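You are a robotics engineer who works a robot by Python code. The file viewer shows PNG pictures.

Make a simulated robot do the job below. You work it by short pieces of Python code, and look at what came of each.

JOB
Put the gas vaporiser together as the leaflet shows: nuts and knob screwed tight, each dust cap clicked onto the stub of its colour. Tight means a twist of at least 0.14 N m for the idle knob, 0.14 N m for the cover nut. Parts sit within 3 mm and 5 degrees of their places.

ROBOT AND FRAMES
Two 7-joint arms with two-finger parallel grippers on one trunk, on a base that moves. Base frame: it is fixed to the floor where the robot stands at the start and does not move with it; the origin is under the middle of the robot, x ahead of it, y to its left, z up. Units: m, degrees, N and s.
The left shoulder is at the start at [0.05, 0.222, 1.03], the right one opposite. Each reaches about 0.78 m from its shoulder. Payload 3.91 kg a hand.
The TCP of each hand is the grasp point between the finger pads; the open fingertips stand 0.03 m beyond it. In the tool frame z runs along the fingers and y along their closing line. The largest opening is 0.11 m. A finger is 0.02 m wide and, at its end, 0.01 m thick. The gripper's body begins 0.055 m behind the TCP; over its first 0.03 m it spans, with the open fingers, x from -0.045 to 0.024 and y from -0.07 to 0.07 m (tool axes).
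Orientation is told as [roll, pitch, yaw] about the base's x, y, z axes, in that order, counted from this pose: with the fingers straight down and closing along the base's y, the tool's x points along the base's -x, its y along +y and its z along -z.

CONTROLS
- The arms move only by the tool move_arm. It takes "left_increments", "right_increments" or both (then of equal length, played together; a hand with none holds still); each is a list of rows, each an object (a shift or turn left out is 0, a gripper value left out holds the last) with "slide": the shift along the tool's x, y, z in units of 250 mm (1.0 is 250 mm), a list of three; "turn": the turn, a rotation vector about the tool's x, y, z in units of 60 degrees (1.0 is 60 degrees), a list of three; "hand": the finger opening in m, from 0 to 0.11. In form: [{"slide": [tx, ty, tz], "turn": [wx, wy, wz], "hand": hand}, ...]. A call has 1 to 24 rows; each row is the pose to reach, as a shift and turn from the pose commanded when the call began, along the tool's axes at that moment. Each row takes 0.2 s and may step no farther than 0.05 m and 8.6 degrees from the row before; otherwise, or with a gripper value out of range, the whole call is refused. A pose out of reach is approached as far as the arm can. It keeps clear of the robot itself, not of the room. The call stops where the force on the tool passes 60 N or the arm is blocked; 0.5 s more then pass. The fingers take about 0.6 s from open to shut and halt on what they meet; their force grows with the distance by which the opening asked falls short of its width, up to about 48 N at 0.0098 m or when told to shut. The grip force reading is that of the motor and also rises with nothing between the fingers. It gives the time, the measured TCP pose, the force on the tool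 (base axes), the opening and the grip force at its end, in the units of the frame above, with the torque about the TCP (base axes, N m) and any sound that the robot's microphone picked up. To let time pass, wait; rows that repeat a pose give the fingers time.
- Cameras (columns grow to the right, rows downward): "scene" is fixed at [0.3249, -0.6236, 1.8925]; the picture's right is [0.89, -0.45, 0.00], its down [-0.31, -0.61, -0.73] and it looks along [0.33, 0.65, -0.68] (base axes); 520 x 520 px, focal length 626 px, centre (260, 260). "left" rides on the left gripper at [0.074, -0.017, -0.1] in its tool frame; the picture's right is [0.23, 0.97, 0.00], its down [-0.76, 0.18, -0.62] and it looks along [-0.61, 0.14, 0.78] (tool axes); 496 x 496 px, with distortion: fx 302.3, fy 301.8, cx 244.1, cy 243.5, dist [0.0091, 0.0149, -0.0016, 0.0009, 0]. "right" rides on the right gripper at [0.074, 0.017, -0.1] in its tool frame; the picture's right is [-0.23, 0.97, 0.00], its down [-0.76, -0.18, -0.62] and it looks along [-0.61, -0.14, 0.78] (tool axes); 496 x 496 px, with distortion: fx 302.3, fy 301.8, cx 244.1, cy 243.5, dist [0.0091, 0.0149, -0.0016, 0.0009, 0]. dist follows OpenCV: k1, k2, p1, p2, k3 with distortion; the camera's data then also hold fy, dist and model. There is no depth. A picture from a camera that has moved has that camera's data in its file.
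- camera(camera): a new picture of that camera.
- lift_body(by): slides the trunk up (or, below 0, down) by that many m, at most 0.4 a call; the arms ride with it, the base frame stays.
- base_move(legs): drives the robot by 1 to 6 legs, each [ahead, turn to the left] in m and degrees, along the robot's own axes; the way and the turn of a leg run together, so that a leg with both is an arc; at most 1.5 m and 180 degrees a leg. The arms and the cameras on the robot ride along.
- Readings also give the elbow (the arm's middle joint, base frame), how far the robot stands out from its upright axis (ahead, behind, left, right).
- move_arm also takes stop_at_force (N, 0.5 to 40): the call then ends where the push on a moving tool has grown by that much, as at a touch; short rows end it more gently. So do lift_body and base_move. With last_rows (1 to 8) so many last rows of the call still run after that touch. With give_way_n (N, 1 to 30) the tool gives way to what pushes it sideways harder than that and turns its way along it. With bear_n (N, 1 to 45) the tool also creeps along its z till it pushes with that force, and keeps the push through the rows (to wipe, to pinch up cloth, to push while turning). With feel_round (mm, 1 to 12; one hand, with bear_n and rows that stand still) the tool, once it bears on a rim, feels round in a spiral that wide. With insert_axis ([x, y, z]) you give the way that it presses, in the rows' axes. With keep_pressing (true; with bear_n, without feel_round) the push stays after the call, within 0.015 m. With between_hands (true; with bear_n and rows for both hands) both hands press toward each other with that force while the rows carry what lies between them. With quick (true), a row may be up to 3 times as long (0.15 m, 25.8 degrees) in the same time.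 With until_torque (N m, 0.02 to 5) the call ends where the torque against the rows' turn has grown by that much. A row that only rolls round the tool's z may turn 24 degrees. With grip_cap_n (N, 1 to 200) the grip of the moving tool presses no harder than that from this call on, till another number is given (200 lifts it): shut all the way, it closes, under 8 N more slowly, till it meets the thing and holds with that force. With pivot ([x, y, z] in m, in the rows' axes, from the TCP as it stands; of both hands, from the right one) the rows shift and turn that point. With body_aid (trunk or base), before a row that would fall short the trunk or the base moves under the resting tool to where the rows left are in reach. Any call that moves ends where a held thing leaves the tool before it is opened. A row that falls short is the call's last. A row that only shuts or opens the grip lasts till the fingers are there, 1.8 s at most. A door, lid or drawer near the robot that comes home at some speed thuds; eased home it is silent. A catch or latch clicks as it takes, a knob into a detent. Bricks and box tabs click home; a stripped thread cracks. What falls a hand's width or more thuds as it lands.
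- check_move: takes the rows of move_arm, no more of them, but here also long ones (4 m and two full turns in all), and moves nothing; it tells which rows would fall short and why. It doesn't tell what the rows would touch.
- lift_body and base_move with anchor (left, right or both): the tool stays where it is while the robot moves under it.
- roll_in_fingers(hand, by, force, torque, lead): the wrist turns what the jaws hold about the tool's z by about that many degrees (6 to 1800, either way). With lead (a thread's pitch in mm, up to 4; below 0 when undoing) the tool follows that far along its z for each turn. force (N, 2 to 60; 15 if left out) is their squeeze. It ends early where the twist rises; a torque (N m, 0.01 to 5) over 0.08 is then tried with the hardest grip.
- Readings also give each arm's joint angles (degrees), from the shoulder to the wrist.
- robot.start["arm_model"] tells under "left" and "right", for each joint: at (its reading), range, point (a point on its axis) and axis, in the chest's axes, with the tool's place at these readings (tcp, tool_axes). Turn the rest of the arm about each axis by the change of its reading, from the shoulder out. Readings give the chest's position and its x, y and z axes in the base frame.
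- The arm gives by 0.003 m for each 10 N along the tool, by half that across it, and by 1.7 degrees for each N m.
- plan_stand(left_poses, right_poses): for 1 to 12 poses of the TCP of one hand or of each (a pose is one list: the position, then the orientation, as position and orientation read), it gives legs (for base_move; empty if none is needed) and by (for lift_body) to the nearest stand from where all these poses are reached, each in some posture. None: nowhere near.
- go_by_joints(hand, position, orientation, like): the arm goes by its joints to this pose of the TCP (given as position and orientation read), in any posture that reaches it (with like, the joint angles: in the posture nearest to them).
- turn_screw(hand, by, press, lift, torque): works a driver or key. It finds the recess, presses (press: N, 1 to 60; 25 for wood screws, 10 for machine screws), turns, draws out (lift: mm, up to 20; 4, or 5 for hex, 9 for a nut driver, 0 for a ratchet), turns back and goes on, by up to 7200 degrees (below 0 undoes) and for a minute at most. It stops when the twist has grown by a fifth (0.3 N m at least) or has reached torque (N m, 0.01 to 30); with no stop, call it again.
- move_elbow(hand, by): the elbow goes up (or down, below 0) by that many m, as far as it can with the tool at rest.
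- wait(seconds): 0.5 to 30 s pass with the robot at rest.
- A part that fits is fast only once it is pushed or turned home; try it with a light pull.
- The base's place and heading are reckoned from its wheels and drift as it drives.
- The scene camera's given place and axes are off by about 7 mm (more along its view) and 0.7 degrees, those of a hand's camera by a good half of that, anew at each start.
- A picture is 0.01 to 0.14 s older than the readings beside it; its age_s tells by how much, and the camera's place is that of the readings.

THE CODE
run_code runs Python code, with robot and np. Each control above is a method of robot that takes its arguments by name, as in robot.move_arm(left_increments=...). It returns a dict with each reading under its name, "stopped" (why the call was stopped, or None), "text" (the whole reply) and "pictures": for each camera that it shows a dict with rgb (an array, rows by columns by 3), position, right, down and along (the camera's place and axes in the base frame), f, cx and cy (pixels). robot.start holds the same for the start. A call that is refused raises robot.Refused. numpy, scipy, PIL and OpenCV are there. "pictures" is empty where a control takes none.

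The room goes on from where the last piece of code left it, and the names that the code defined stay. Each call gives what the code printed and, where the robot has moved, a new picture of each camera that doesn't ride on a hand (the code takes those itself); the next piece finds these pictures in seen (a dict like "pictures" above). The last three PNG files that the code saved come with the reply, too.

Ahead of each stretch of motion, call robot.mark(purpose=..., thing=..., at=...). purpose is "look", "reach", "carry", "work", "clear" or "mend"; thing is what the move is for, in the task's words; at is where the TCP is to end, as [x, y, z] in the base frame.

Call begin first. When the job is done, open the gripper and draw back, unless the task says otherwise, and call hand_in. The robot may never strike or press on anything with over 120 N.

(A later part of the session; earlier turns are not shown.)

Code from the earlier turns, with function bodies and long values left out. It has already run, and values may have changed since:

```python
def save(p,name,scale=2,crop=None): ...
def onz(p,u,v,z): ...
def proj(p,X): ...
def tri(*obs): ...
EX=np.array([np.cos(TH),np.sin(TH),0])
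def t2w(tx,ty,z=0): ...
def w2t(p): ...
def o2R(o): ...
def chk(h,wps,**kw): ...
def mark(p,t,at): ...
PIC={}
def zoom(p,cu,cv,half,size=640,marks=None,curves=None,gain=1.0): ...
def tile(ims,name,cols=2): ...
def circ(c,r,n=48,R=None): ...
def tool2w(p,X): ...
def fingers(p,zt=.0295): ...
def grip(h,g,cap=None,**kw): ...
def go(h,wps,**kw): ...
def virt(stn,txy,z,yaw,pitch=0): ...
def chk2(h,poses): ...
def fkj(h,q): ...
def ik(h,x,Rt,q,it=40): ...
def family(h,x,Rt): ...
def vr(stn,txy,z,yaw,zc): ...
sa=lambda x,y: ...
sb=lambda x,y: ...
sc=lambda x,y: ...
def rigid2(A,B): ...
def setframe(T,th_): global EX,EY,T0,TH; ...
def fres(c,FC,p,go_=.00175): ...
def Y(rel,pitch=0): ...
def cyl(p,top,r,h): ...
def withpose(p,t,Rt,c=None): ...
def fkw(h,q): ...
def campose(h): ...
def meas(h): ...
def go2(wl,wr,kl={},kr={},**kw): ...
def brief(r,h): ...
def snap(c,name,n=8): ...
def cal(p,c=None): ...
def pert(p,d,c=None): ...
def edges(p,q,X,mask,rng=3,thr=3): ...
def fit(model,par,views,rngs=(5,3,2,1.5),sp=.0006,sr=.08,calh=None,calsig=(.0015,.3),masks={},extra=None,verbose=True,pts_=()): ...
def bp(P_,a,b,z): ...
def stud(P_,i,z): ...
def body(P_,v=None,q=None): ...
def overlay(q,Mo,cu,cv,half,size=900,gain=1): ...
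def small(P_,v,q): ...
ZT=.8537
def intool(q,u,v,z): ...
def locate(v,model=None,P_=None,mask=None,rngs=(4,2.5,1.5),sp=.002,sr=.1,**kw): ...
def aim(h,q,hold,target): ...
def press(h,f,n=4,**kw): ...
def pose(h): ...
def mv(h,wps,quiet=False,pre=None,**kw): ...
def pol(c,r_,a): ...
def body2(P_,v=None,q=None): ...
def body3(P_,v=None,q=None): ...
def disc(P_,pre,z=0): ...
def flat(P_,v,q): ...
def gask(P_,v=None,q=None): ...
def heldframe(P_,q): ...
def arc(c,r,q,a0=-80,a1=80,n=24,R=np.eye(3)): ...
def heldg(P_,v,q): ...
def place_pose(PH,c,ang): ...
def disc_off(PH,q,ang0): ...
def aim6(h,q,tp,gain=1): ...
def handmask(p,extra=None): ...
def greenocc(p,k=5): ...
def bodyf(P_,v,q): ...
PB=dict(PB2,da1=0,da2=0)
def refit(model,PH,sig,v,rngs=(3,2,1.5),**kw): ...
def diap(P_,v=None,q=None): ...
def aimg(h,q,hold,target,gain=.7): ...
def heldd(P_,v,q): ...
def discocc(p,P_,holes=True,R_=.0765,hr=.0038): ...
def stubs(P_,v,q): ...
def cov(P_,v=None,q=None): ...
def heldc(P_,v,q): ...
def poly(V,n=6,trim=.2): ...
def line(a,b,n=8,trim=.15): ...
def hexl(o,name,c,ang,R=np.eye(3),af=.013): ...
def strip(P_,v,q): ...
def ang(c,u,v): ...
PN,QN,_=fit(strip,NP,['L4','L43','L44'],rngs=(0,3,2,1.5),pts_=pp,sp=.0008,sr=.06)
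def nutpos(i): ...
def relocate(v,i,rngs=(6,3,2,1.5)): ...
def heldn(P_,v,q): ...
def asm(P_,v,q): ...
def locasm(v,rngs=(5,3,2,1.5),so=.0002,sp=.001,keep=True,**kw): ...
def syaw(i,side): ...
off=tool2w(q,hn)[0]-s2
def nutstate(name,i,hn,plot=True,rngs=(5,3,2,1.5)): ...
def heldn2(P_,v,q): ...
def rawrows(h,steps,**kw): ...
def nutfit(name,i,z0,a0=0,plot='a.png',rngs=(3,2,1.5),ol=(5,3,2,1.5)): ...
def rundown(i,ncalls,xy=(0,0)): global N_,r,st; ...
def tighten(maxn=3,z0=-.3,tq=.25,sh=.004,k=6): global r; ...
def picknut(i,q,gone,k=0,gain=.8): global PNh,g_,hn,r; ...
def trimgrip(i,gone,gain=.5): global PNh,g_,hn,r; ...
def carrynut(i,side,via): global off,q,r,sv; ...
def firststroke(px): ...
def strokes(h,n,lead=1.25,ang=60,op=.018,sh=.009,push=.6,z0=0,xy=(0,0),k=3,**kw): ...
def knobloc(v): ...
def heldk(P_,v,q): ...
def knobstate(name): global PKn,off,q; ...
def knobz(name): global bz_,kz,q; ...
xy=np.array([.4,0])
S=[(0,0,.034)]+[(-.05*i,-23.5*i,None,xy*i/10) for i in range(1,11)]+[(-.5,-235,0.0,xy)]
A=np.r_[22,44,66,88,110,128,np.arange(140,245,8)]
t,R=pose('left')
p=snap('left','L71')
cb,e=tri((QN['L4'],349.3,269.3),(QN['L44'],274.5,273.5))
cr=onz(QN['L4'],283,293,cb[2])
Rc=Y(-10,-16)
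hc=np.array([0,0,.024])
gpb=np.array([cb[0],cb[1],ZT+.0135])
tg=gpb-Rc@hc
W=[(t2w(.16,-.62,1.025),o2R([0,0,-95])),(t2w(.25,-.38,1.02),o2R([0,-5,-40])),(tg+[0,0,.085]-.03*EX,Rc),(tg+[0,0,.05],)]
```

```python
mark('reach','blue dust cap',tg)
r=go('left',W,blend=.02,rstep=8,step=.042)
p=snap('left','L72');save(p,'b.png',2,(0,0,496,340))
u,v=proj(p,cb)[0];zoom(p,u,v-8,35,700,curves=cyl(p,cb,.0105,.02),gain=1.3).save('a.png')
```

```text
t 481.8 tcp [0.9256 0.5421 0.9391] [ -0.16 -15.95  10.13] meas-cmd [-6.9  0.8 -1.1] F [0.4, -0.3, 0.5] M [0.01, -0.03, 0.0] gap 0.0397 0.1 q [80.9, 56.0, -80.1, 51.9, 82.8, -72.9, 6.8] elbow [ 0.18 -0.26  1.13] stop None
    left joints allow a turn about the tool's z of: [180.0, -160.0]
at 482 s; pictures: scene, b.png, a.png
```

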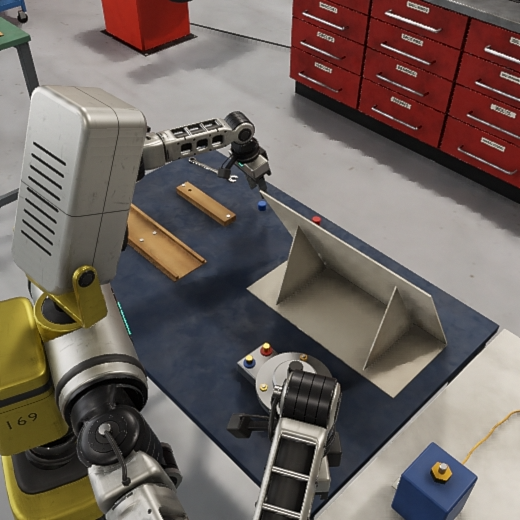

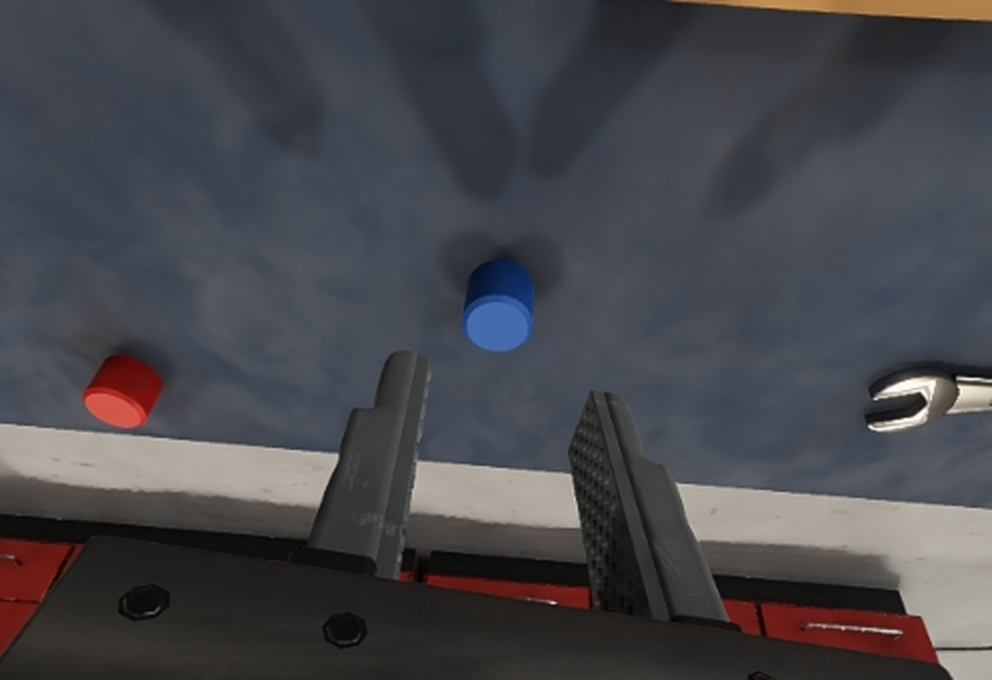

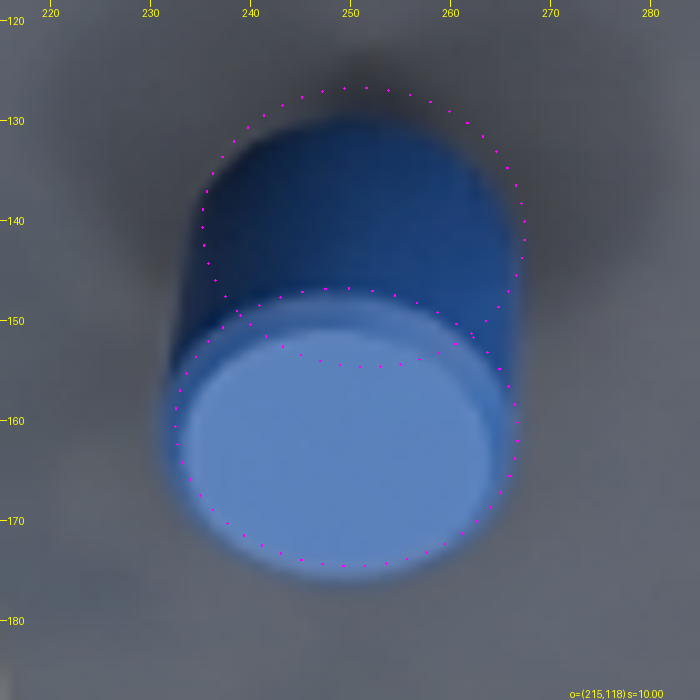

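```python
ZT=.853
def capm(o,k,top,Rg,P_,q):
    n=Rg[:,2];o[k]=top;o[k+'t']=arc(top,P_['rt'],q,-120,120,24,Rg);o[k+'s']=circ(top-n*P_['ch'],P_['r'],40,Rg);o[k+'b']=arc(top-n*P_['h'],P_['r'],q,-80,80,20,Rg)
def caps(P_,v,q):
    o={}
    for k in PIC[v].get('caps','br'): capm(o,k,np.array([P_[k+'x'],P_[k+'y'],P_['zt']+P_['h']]),np.eye(3),P_,q)
    return o
cb=onz(p,248.5,163,ZT+.02);cr=onz(p,57,205,ZT+.02)
CP=dict(bx=(cb[0],.003),by=(cb[1],.003),rx=(cr[0],.003),ry=(cr[1],.003),zt=(ZT,0),h=(.02,.002),ch=(.0015,.0007),r=(.011,.001),rt=(.0095,.001))
p['gam']=.7;PCp,Q,_=fit(caps,CP,['L72'],rngs=(3,2,1.5),sp=1e-6,sr=1e-4);q=Q['L72'];Mo=caps(PCp,'L72',q)
ims=[overlay(q,Mo,250,153,30,500,1.3),overlay(q,Mo,61,196,30,500,1.3)]
gpb=np.array([PCp['bx'],PCp['by'],ZT+.0125]);print((gpb-tool2w(q,hc)[0])*1000)
tg=aimg('left',q,hc,gpb,.8)
r=go('left',[(tg+[0,0,.022],),(tg,None,.034)],step=.012,blend=.004,stop_at_force=4)
p=snap('left','L73');p['gam']=.7;p['caps']='b'
par={k:(x,0) for k,x in PCp.items()};par.update(bx=(PCp['bx'],.003),by=(PCp['by'],.003))
P_,Q,_=fit(caps,par,['L73'],rngs=(6,3,2,1.5),sp=1e-6,sr=1e-4);q=Q['L73'];Mo=caps(P_,'L73',q);gpb=np.array([P_['bx'],P_['by'],ZT+.0125]);print('grasp point in tool',q['R'].T@(gpb-q['tcp'])*1000)
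ims.append(overlay(q,Mo,250,205,50,500,1.3));tile(ims,'a.png',3)
```

```text
n 248 median|e| 0.091
bx=0.9414±0.0001; by=0.5428±0.0001; rx=1.0419±0.0002; ry=0.4259±0.0001; h=0.0191±0.0001; ch=0.0018±0.0001; r=0.0110±0.0001; rt=0.0096±0.0001
  L72 [-0. -0. -0.] [ 0.  0. -0.]
[  9.2946  -0.4416 -50.5625]
t 484.2 tcp [0.9358 0.5412 0.8905] [ -0.21 -15.95  10.07] meas-cmd [-4.2  0.1  0.8] F [-0.1, -0.6, 0.0] M [0.0, -0.01, 0.01] gap 0.0337 0.1 q [75.6, 51.2, -79.2, 44.2, 83.3, -67.3, 3.6] elbow [ 0.19 -0.28  1.11] stop None
    left joints allow a turn about the tool's z of: [170.0, -170.0]
n 124 median|e| 0.123
bx=0.9407±0.0001; by=0.5427±0.0000
  L73 [ 0.  0. -0.] [-0. -0.  0.]
grasp point in tool [ 1.8923  0.6857 25.4421]
at 484 s; pictures: scene, a.png
```

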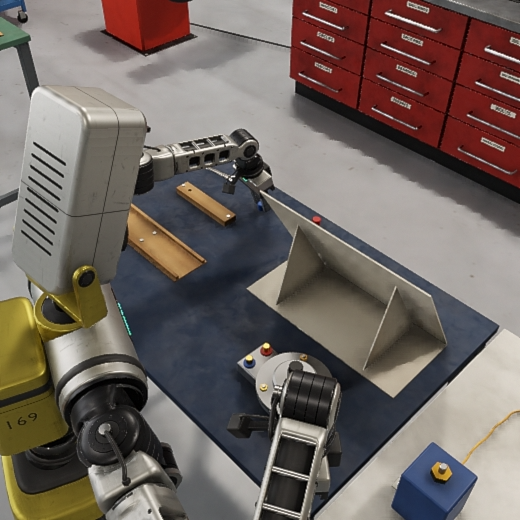

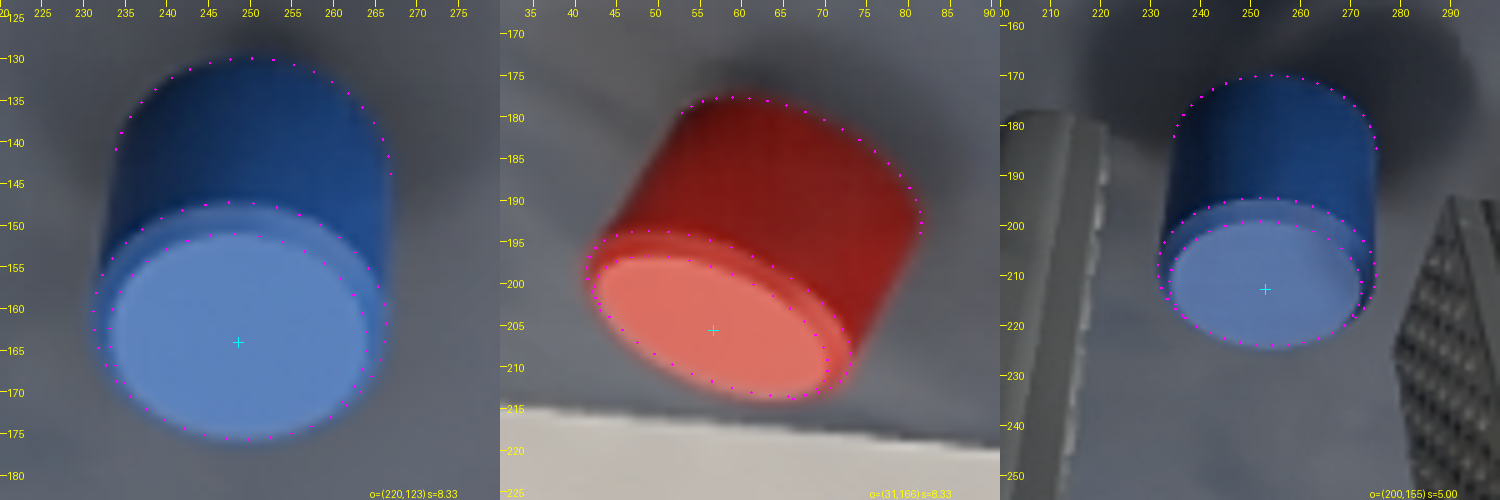

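```python
def gripcap(k,dz):
    global r,htop,hR,hbot
    t,R=pose('left');d=R.T@np.array([0,0,-dz])*1000
    r=rawrows('left',[(d[2],0,.03,d[:2]),(d[2],0,0.0,d[:2])])
    p=snap('left','Lg');p['gam']=.7;p['caps']=k;c0=tool2w(p,hc)[0]
    par={kk:(x,0) for kk,x in PCp.items()};par.update({k+'x':(P_[k+'x'],.003),k+'y':(P_[k+'y'],.003)})
    P2,Q,_=fit(caps,par,['Lg'],rngs=(4,3,2,1.5),sp=1e-6,sr=1e-4);q=Q['Lg'];Mo=caps(P2,'Lg',q)
    htop=q['R'].T@(Mo[k]-q['tcp']);hR=q['R'].T;hbot=htop-hR[:,2]*PCp['h'];print('top',htop*1000,'bottom',hbot*1000,'axis',hR[:,2])
    return overlay(q,Mo,250,205,50,600,1.3)
def heldcap(q):
    o={};capm(o,'c',tool2w(q,htop)[0],q['R']@hR,PCp,q);return o
cm=[[[226,166],[279,166],[279,232],[226,232]]]
def capstate(name,k,rngs=(5,3,2,1.5),sp=.001):
    global q,off
    p=snap('left',name);p['nost']=[];q=locasm(name,rngs=rngs,so=.00002,sp=sp,mask=cm);s=body(PB)[k];off=tool2w(q,hbot)[0]-s;print('cap bottom - stub top',off*1000,'axis',q['R']@hR[:,2])
    return [overlay(q,asm(PB,name,q),270,170,170,600),overlay(q,dict(heldcap(q),s=circ(s,.0059),ring=circ(s-[0,0,PB['hr']],PB['rr'])),250,195,50,600,1.3)]
ims=[gripcap('b',.0022)]
sb_=body(PB)['blue'];Rp=Y(-90,-16);tg=sb_-Rp@hbot;mark('carry','blue dust cap',tg-[0,0,.017])
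t,R=pose('left');W=[(t+[0,0,.06],),(t2w(.3,-.38,.985),Y(-35,-16)),(t2w(.19,-.58,.985),Y(-75,-16)),(tg+[0,0,.045],Rp),(tg+[0,0,.024],)]
c_=chk('left',W)
if 'every row' in c_['text']:
    r=go('left',W,blend=.02);ims+=capstate('L74','blue',(8,5,3,2,1.5),.002)
tile(ims,'a.png')
```

```text
t 484.9 tcp [0.936  0.5408 0.8885] [ -0.19 -16.05  10.09] meas-cmd [-4.  -0.2  1. ] F [-0.2, 1.4, 2.5] M [0.02, 0.01, 0.02] gap 0.0209 48.3 q [75.4, 51.1, -79.1, 44.0, 83.3, -67.0, 3.5] elbow [ 0.19 -0.28  1.11] stop None
    left joints allow a turn about the tool's z of: [170.0, -170.0]
n 68 median|e| 0.086
bx=0.9405±0.0001; by=0.5413±0.0001
  Lg [ 0.  0. -0.] [-0.  0.  0.]
top [ 0.1221 -0.2865 17.0122] bottom [ 5.4094 -0.2243 35.393 ] axis [-0.2764 -0.0033 -0.961 ]
rows 18
every row is in reach
t 488.9 tcp [0.6893 0.0714 0.9626] [ -0.24 -15.75 -69.6 ] meas-cmd [-0.9  0.3  2.6] F [-0.3, 1.2, -0.1] M [-0.01, -0.02, -0.01] gap 0.0209 48.2 q [83.5, 33.9, -85.4, 125.5, 80.3, -79.2, 22.8] elbow [ 0.22 -0.37  1.13] stop None
    left joints allow a turn about the tool's z of: [190.0, -150.0]
n 98 median|e| 0.176
ox=-0.0007±0.0000; oy=0.0004±0.0000; oz=0.0101±0.0000
  L74 [-0.04 -1.09 -0.91] [-0.04 -0.    0.09]
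cap bottom - stub top [-1.0811 -0.7392 25.7134] axis [ 0.0025 -0.0038  1.    ]
at 489 s; pictures: scene, a.png
```

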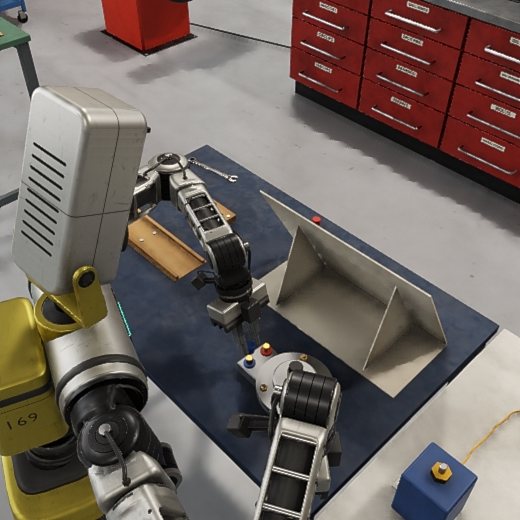

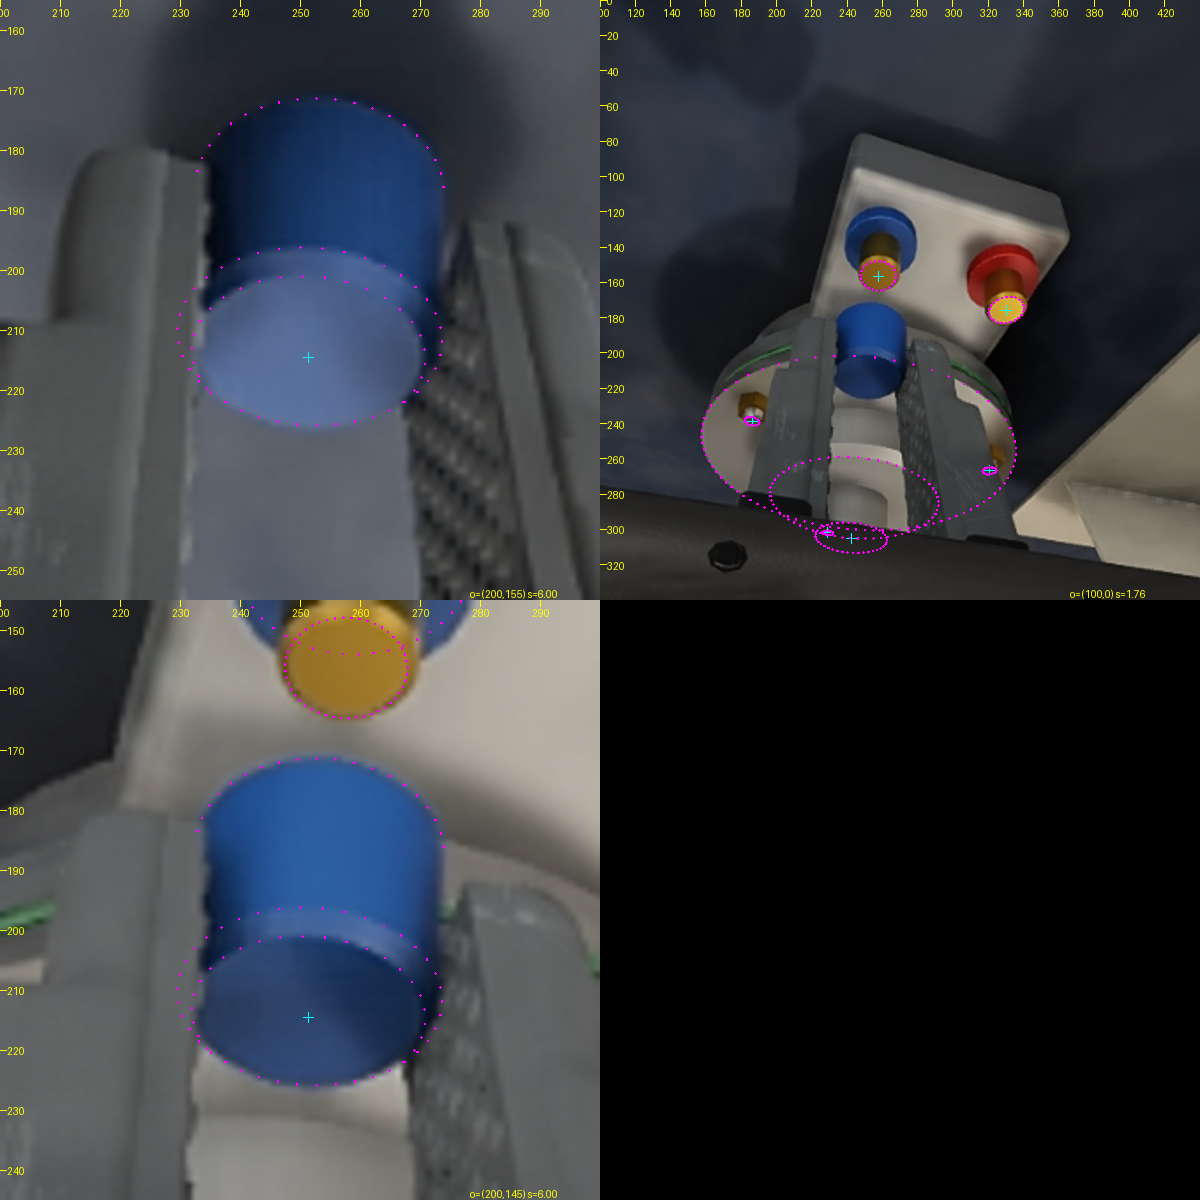

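```python
tg=aimg('left',q,hbot,sb_+[0,0,.005],.55)
r=go('left',[(tg+[0,0,.008],),(tg,)],step=.01,blend=.003)
ims=capstate('L75','blue')
if np.linalg.norm(off[:2])<.002:
    t,R=pose('left');tg=t+np.r_[-.65*off[:2],-.001]
    r=go('left',[(tg,),(tg-[0,0,.024],)],step=.0018,blend=0,stop_at_force=5)
    ims+=capstate('L76','blue')
tile(ims,'a.png')
```

```text
t 490.1 tcp [0.6898 0.0711 0.9406] [ -0.22 -15.83 -70.03] meas-cmd [-1.  -0.4  1.3] F [0.1, 0.6, 0.5] M [-0.02, 0.01, -0.02] gap 0.0209 48.1 q [80.9, 33.9, -87.4, 124.9, 76.8, -77.4, 22.0] elbow [ 0.22 -0.37  1.11] stop None
    left joints allow a turn about the tool's z of: [190.0, -160.0]
n 54 median|e| 0.153
ox=-0.0007±0.0000; oy=0.0004±0.0000; oz=0.0101±0.0000
  L75 [ 0.17 -1.51 -0.4 ] [-0.03  0.01  0.06]
cap bottom - stub top [-0.3767 -1.4727  4.1969] axis [ 0.0019 -0.0029  1.    ]
t 491.9 tcp [0.6902 0.0731 0.9352] [ -0.   -15.86 -70.01]  F [-0.8, 0.5, -0.1] M [0.03, -0.01, -0.01] gap 0.0209 48.2 q [80.3, 34.3, -87.9, 125.0, 75.7, -77.1, 21.9] elbow [ 0.22 -0.37  1.11] stop stopped in row 6 (left hand): the force on the tool changed by as much as was asked; the commanded pose now lies on the row's line, as far along as the tool got
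    left joints allow a turn about the tool's z of: [190.0, -160.0]
    stopped in row 6 (left hand): the force on the tool changed by as much as was asked; the commanded pose now lies on the row's line, as far along as the tool got
n 43 median|e| 0.173
ox=-0.0007±0.0000; oy=0.0004±0.0000; oz=0.0101±0.0000
  L76 [ 0.01 -1.87 -0.41] [-0.03  0.02  0.04]
cap bottom - stub top [-0.0393  0.172  -1.1384] axis [-0.0015 -0.0037  1.    ]
at 492 s; pictures: scene, a.png
```

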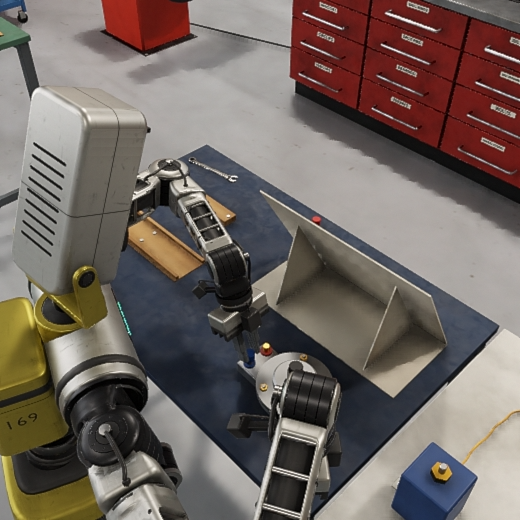

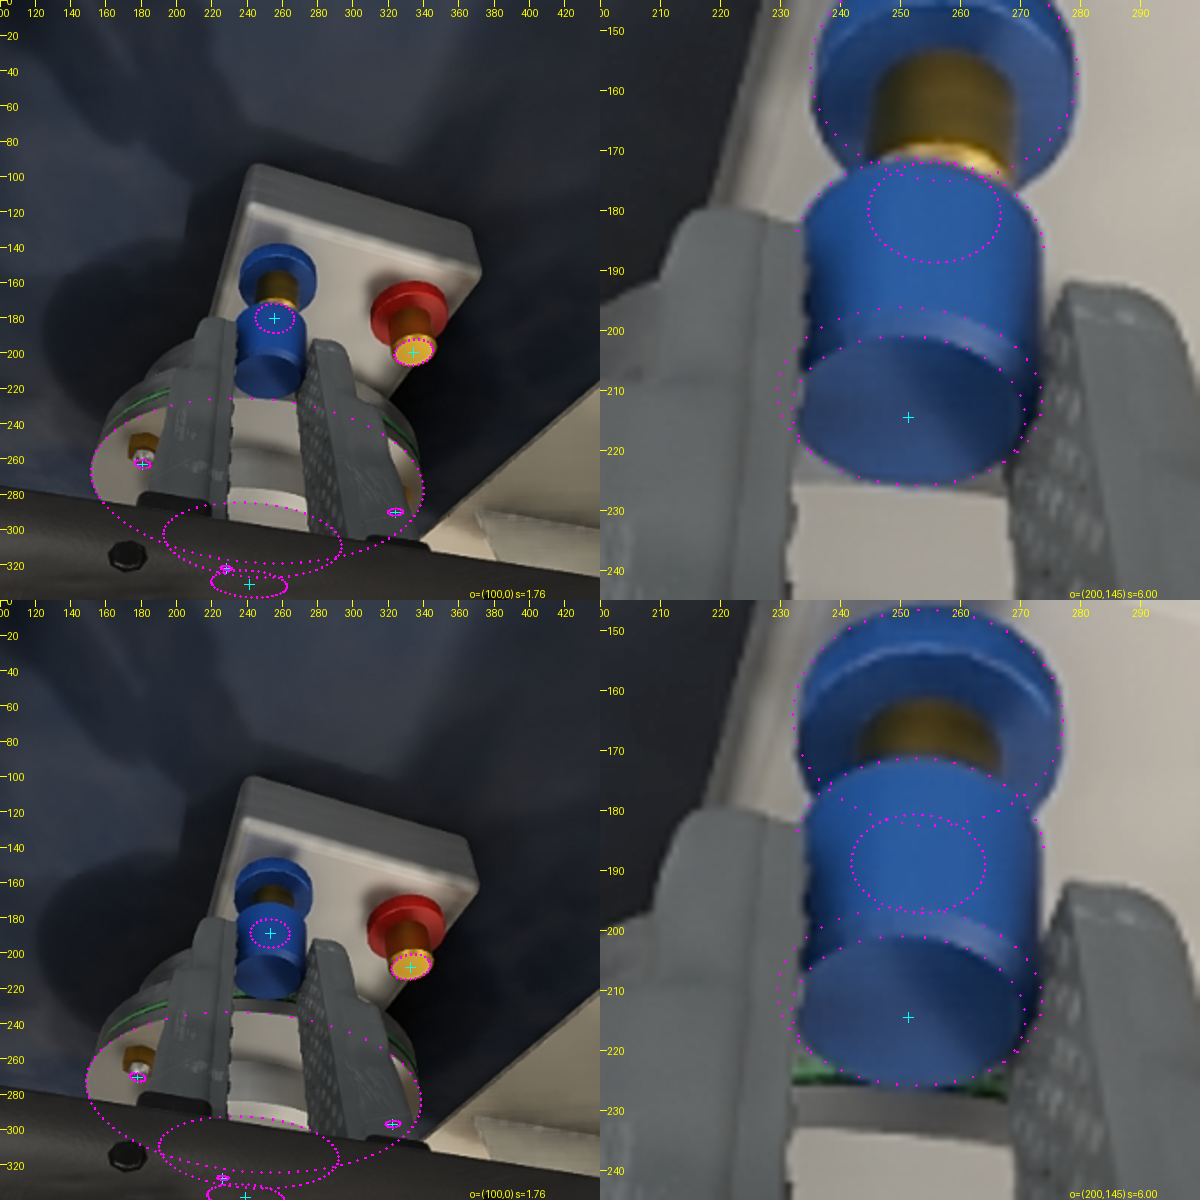

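```python
mark('work','blue dust cap',pose('left')[0]-[0,0,.015])
ax=[float(x) for x in pose('left')[1].T@np.array([0,0,-1.])]
r=press('left',20,n=4,feel_round=2,insert_axis=ax)
tile(capstate('L77','blue'),'a.png')
```

```text
t 509.4 tcp [0.6895 0.0719 0.924 ] [  0.3  -15.89 -70.3 ]  F [0.4, 4.3, 7.0] M [0.11, -0.02, 0.02] gap 0.0209 48.0 q [77.4, 34.0, -87.3, 124.7, 73.0, -77.6, 21.3] elbow [ 0.21 -0.37  1.1 ] stop None
    left_mean force: [0.86, 1.88, 7.58]
    left joints allow a turn about the tool's z of: [200.0, -170.0]
    the left tool went since the first touch: [0.0003, -0.0005, 0.0001]
n 37 median|e| 0.173
ox=-0.0007±0.0000; oy=0.0004±0.0000; oz=0.0101±0.0000
  L77 [ 0.1  -0.48  0.15] [-0.03  0.02  0.03]
cap bottom - stub top [ -0.4591   0.4494 -11.7921] axis [-0.0065 -0.0048  1.    ]
at 509 s; pictures: scene, a.png
```

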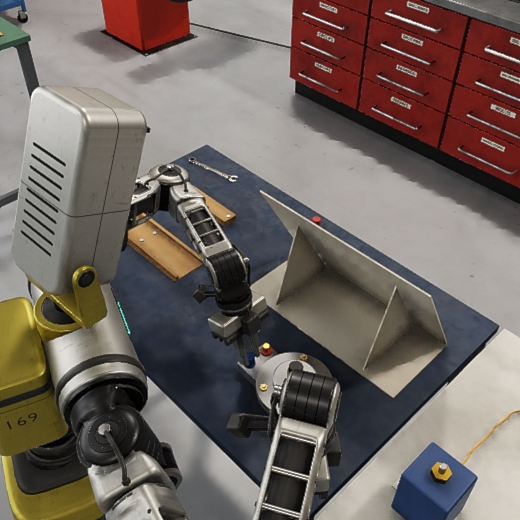

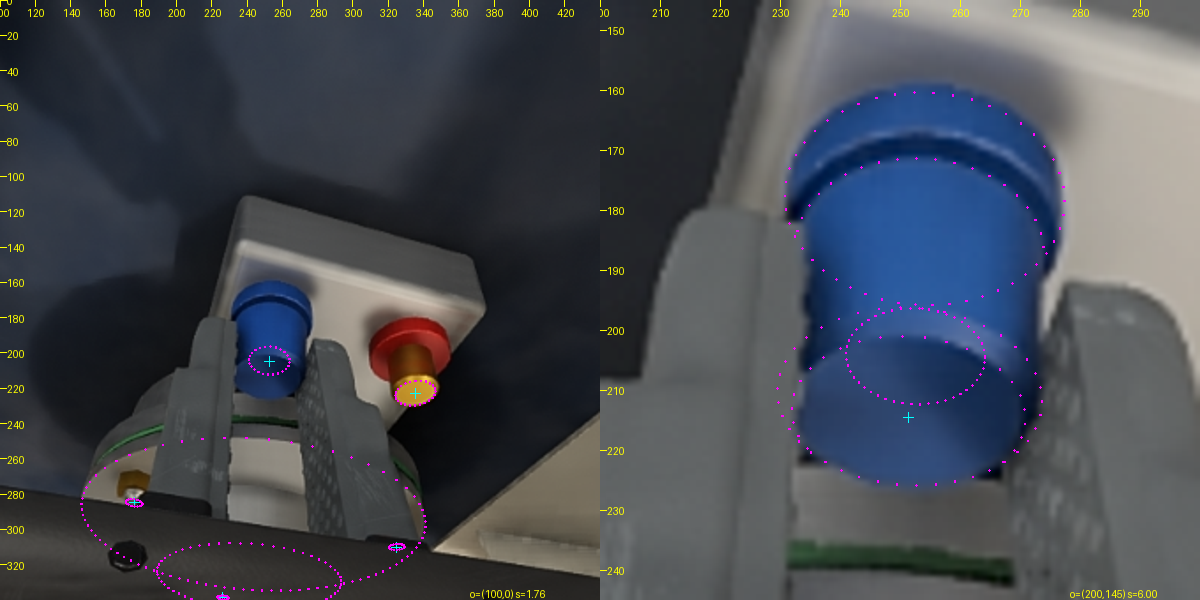

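```python
t,R=pose('left')
r=go('left',[(t+[0,.0006,-.009],)],step=.0013,blend=0,stop_at_force=22)
tile(capstate('L78','blue'),'a.png')
```

```text
t 511.2 tcp [0.6892 0.0734 0.9225] [  0.51 -16.61 -69.9 ] meas-cmd [-0.4  1.8  9.7] F [-1.0, 7.9, 28.0] M [0.05, 0.04, -0.02] gap 0.0209 48.3 q [76.8, 34.6, -87.3, 125.1, 71.9, -77.0, 21.7] elbow [ 0.22 -0.36  1.1 ] stop None
    left joints allow a turn about the tool's z of: [200.0, -170.0]
    heard: snap
n 37 median|e| 0.152
ox=-0.0007±0.0000; oy=0.0004±0.0000; oz=0.0101±0.0000
  L78 [ 0.14 -1.16  0.6 ] [-0.03  0.02  0.03]
cap bottom - stub top [ -0.4771   0.8402 -12.7861] axis [-0.014   0.0058  0.9999]
at 511 s; pictures: scene, a.png
```

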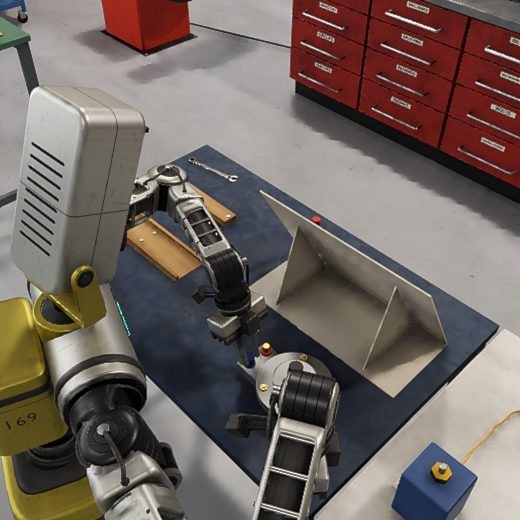

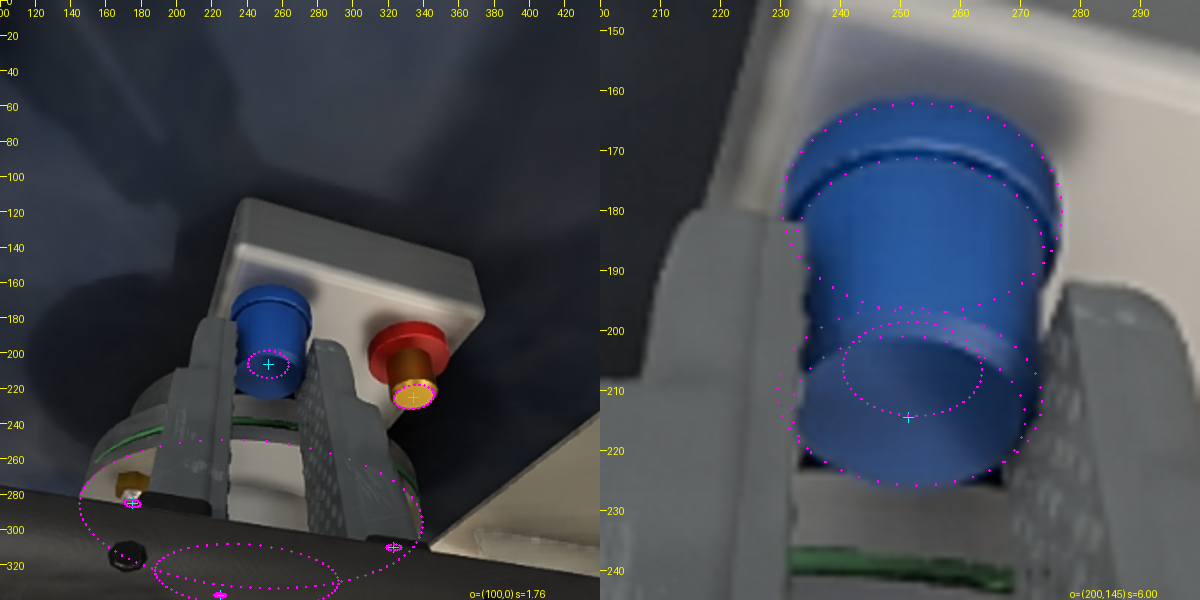

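```python
import inspect
print(pose('left'),meas('left'))
print(PCp, PB)
```

```text
(array([0.6896, 0.0716, 0.9128]), array([[-0.3243,  0.9409,  0.0973],
       [ 0.9055,  0.3385, -0.256 ],
       [-0.2738,  0.0051, -0.9618]])) (array([0.6892, 0.0734, 0.9225]), array([[-0.3293,  0.9382,  0.1065],
       [ 0.8999,  0.346 , -0.2655],
       [-0.2859,  0.0085, -0.9582]]))
{'bx': np.float64(0.9414257199379278), 'by': np.float64(0.5427897214841005), 'rx': np.float64(1.0419059775918356), 'ry': np.float64(0.4258832370646736), 'zt': 0.853, 'h': np.float64(0.019126226041536205), 'ch': np.float64(0.001754109126358825), 'r': np.float64(0.010953739850457733), 'rt': np.float64(0.00960027242481029)} {'x': np.float64(0.7458915294577956), 'y': np.float64(-0.028371194522540985), 'z': np.float64(0.8942410503732606), 'yaw': np.float64(17.621852057708786), 'R1': np.float64(0.0750545803325101), 'R2': np.float64(0.04795131657720758), 's': np.float64(0.029034924827249193), 'ds': np.float64(0.01605148632240945), 'ds2': np.float64(0.016074297567801443), 'dp': np.float64(0.012998056323849433), 'sx': np.float64(0.0230030558837439), 'sy': np.float64(0.10710735107731485), 'sz': np.float64(0.006199206488007439), 'hr': np.float64(0.018859523728411796), 'rr': np.float64(0.012691615711932534), 'Rs': np.float64(0.0620385624002453), 'hs': np.float64(0.020061501082325454), 'bo': np.float64(0.012065006926241344), 'bi': np.float64(0.00952079589107026), 'so': np.float64(0.010014107579752974), 'si': np.float64(0.007522412002406945), 'pr': np.float64(0.005184058703581983), 'tr': np.float64(0.005850221454975112), 'str': np.float64(0.0030362059637181497), 'da1': 0, 'da2': 0, 'ox': np.float64(-0.0006963279406975031), 'oy': np.float64(0.00037375267756511164), 'oz': np.float64(0.010079566949799577)}
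at 511 s; pictures: none, as the robot has not moved
```

```python
t,R=pose('left')
mark('work','blue dust cap',t+[0,0,.0098])
def vrows(h,dzs,hand=None,dxy=(0,0),**kw):
    t,R=pose(h);st=[]
    for z in dzs:
        d=R.T@np.array([dxy[0],dxy[1],z]);st.append((d[2],0,hand,d[:2]))
    return rawrows(h,st,**kw)
r=vrows('left',[4,7.5,9,10,10,10],dxy=(0,.8))
print(r['text']);print(meas('left')[0])
```

```text
t 512.5 tcp [0.69   0.0736 0.9223] [  0.37 -16.06 -69.86] meas-cmd [ 0.5  1.2 -0.5] F [-0.8, 2.2, 4.3] M [0.0, -0.14, 0.0] gap 0.0207 47.8 q [77.0, 34.4, -87.2, 125.0, 72.4, -77.5, 21.7] elbow [ 0.22 -0.36  1.1 ] stop None
    left_mean force: [0.06, 2.11, 4.17]
    left joints allow a turn about the tool's z of: [200.0, -170.0]
clock: 512.5
left_position: [0.6894, 0.0736, 0.9221]
left_orientation: [0.3, -16.0, -69.9]
left_wrist_force: [-0.8, 2.2, 4.3]
left_mean force: [0.06, 2.11, 4.17]
left_moment: [0.0, -0.14, 0.0]
left_finger_gap: 0.0207
left_finger_force: 47.8
left_joint angles: [77.0, 34.4, -87.2, 125.0, 72.4, -77.5, 21.7]
left_elbow: [0.6567, 0.4105, 1.0986]
right_position: [0.608, -0.2954, 1.0992]
right_orientation: [-0.2, -0.1, -21.0]
right_wrist_force: [-0.1, 0.3, 0.6]
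right_mean force: [-0.04, -0.35, 0.03]
right_moment: [0.0, 0.04, 0.01]
right_finger_gap: 0.0294
right_finger_force: 0.1
right_joint angles: [102.5, 87.5, -69.7, 131.8, -66.4, 113.4, -110.4]
right_elbow: [0.4232, -0.4772, 1.1695]
left joints allow a turn about the tool's z of: [200.0, -170.0]
trunk travel left (down, up): [-0.396, 0.086]
robot x, y, heading: [0.3529, 0.0394, -0.8]
stands out: [0.394, 0.293, 0.432, 0.582]
chest position: [0.3503, 0.0413, 1.153]
chest axes: [[0.9999, -0.0142, 0.0003], [0.0142, 0.9999, -0.0002], [-0.0003, 0.0002, 1.0]]
[0.69   0.0736 0.9223]
at 513 s; pictures: scene
```

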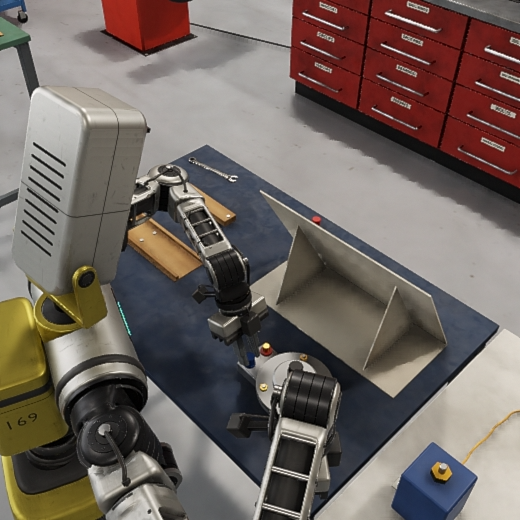

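```python
t,R=pose('left')
mark('work','blue dust cap',t+[0,0,.0025])
r=vrows('left',[1.3,2.5,2.5,2.5])
print(r['left_mean force'],[l for l in r['text'].split('\n') if 'heard' in l]);print(meas('left')[0])
```

```text
t 513.4 tcp [0.6895 0.0733 0.9219] [  0.36 -15.98 -69.86] meas-cmd [-0.1  0.9 -3.4] F [0.2, 1.8, 0.4] M [0.05, -0.21, -0.01] gap 0.0207 48.4 q [77.0, 34.3, -87.2, 124.9, 72.5, -77.6, 21.7] elbow [ 0.22 -0.36  1.1 ] stop None
    left_mean force: [0.35, 2.3, -0.26]
    left joints allow a turn about the tool's z of: [200.0, -170.0]
[0.35, 2.3, -0.26] []
[0.6895 0.0733 0.9219]
at 513 s; pictures: scene
```

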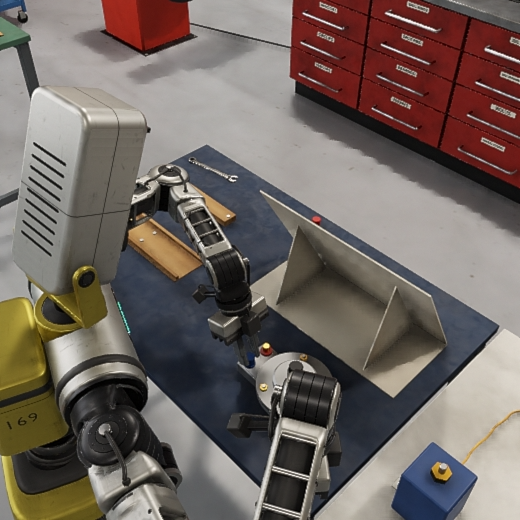

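```python
t,R=pose('left')
mark('work','blue dust cap',t+[0,0,.002])
r=vrows('left',[1,2,2,2])
print(r['left_mean force'],[l for l in r['text'].split('\n') if 'heard' in l]);print(meas('left')[0])
ims=capstate('Lb9','blue',rngs=(3,2,1.5))
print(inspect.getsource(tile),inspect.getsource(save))
save(tile(ims),'a')
```

```text
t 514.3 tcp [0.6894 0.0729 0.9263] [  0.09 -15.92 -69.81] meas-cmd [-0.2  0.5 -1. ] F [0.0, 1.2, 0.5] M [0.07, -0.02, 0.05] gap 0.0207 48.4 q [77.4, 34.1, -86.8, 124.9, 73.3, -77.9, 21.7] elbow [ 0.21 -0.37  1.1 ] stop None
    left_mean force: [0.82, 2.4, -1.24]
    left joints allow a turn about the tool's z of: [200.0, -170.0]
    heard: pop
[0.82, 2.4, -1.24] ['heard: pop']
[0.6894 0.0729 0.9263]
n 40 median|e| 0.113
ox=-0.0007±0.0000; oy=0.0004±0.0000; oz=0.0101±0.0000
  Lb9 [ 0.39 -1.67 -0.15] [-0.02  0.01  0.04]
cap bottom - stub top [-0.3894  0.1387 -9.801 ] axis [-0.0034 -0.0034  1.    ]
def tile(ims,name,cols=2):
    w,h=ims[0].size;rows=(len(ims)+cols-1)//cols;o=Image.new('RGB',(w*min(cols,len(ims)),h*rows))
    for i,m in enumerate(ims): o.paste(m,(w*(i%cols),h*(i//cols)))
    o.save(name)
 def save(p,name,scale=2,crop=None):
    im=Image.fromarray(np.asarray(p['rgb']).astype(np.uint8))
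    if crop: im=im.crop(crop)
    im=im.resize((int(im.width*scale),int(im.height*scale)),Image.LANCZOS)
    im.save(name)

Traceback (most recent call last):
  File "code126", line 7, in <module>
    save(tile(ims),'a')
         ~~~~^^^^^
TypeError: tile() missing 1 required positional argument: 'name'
at 514 s; pictures: scene
```

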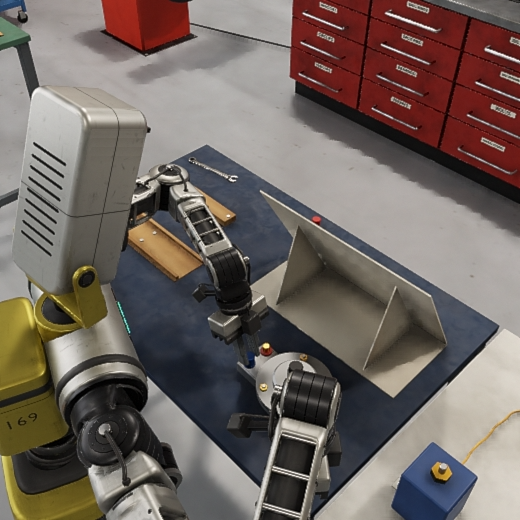

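```python
def heard(r): return [l.strip() for l in r['text'].split('\n') if 'heard' in l]
t,R=pose('left')
mark('mend','blue dust cap',t+[0,0,.008])
r=vrows('left',[4,8])
ims=capstate('Lb10','blue',rngs=(4,3,2,1.5))
tile(ims,'a.png')
```

```text
t 515.0 tcp [0.69   0.0727 0.9335] [ -0.02 -15.98 -69.76] meas-cmd [ 0.4  0.3 -1.9] F [0.4, 1.3, -0.1] M [0.02, 0.01, 0.02] gap 0.0207 47.7 q [78.1, 34.2, -86.0, 125.1, 74.6, -78.5, 21.7] elbow [ 0.22 -0.37  1.1 ] stop None
    left joints allow a turn about the tool's z of: [190.0, -160.0]
n 45 median|e| 0.108
ox=-0.0007±0.0000; oy=0.0004±0.0000; oz=0.0101±0.0000
  Lb10 [-0.09 -1.33  0.37] [-0.01  0.01  0.02]
cap bottom - stub top [-0.3148  0.2539 -2.1033] axis [-0.0022 -0.0019  1.    ]
at 515 s; pictures: scene, a.png
```

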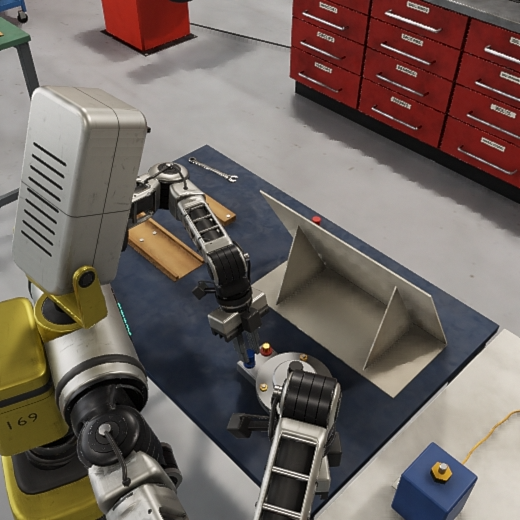

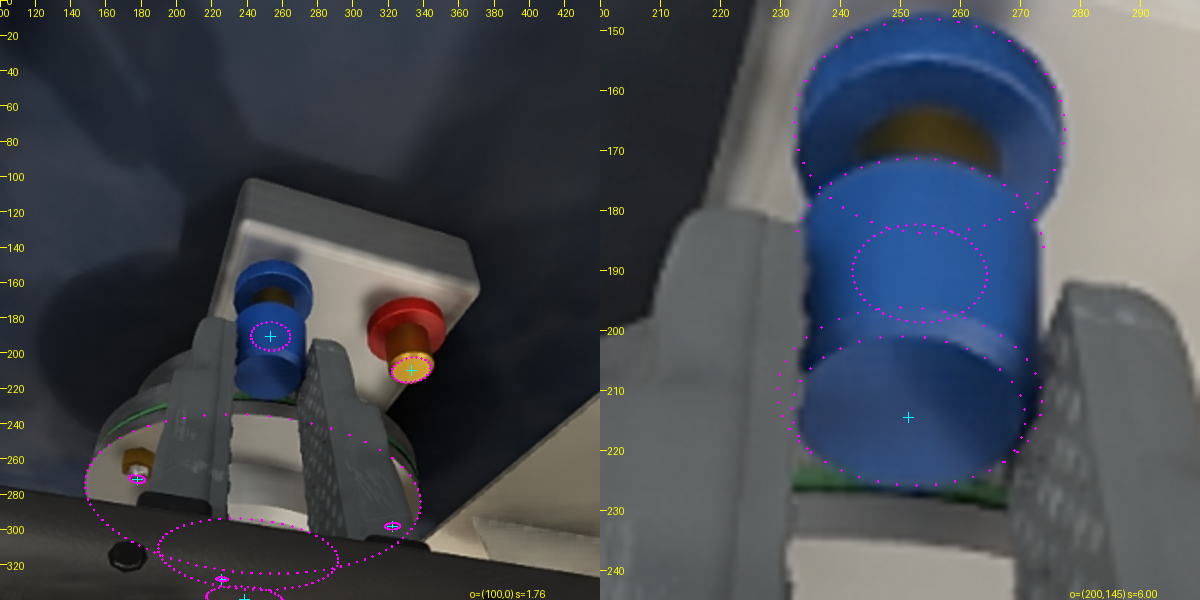

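```python
t,R=pose('left')
mark('work','blue dust cap',[.6895,.073,.9222])
r=vrows('left',[4,8,11,13,14.5,16,17.5,19,20.5],stop_at_force=20)
print(heard(r))
ims=capstate('Lb11','blue',rngs=(4,3,2,1.5))
tile(ims,'a.png')
```

```text
t 517.0 tcp [0.6892 0.0714 0.9531] [  0.02 -15.95 -69.75] meas-cmd [-0.4 -1.  -2.8] F [-0.1, 0.5, 0.4] M [0.04, 0.0, -0.02] gap 0.0207 47.9 q [80.1, 33.9, -83.9, 125.6, 77.7, -80.4, 22.2] elbow [ 0.21 -0.37  1.11] stop None
    left joints allow a turn about the tool's z of: [190.0, -150.0]
[]
n 83 median|e| 0.116
ox=-0.0007±0.0000; oy=0.0004±0.0000; oz=0.0101±0.0000
  Lb11 [-0.   -0.73  0.3 ] [-0.02 -0.01  0.04]
cap bottom - stub top [-1.0012 -0.4253 17.4267] axis [-0.0028 -0.0024  1.    ]
at 517 s; pictures: scene, a.png
```

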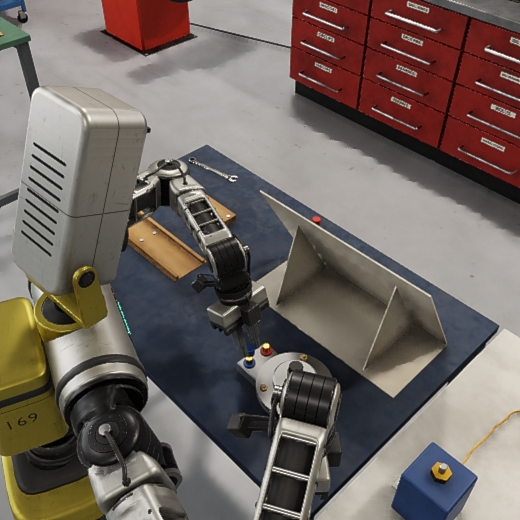

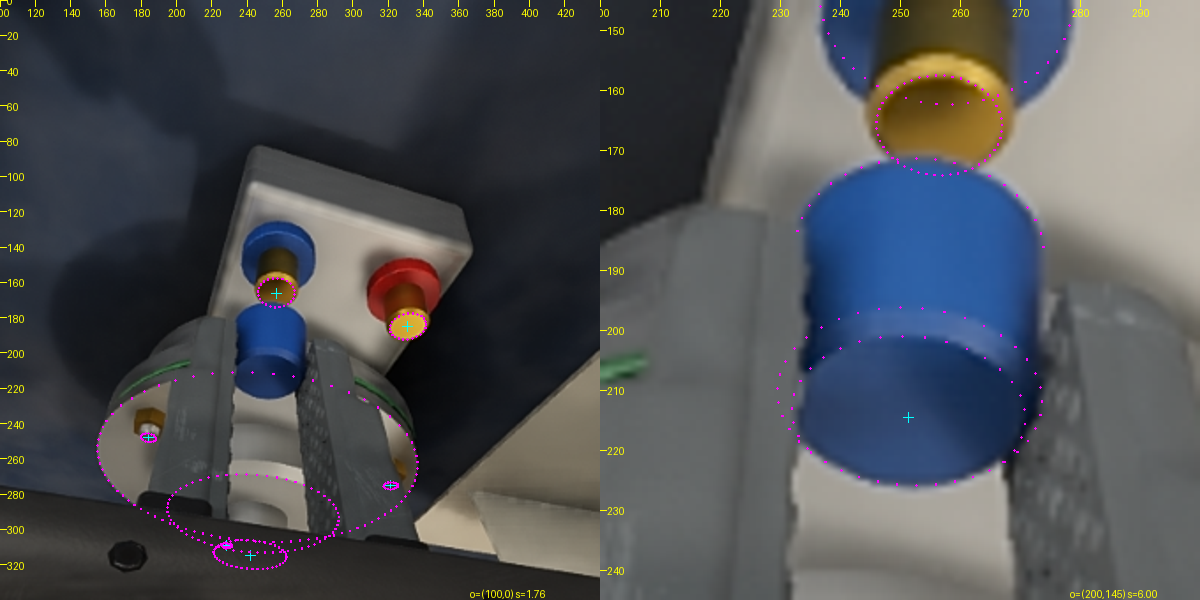

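```python
t,R=pose('left')
mark('mend','blue dust cap',[.6895,.073,.9395])
r=vrows('left',[-7,-13,-16],dxy=(.3,0),stop_at_force=6)
ims=capstate('Lb12','blue',rngs=(4,3,2,1.5))
tile(ims,'a.png')
```

```text
t 518.1 tcp [0.6897 0.0734 0.9364] [ -0.01 -15.97 -69.74] meas-cmd [-0.2  1.  -3.5] F [0.2, 0.3, -0.3] M [0.01, -0.03, 0.01] gap 0.0207 48.3 q [78.3, 34.3, -85.4, 125.2, 75.1, -79.0, 21.7] elbow [ 0.21 -0.36  1.1 ] stop None
    left joints allow a turn about the tool's z of: [190.0, -160.0]
n 44 median|e| 0.152
ox=-0.0007±0.0000; oy=0.0004±0.0000; oz=0.0101±0.0000
  Lb12 [ 0.23 -1.74  1.01] [-0.02  0.01  0.02]
cap bottom - stub top [-0.294   0.5729  1.4105] axis [-0.0022 -0.0019  1.    ]
at 518 s; pictures: scene, a.png
```

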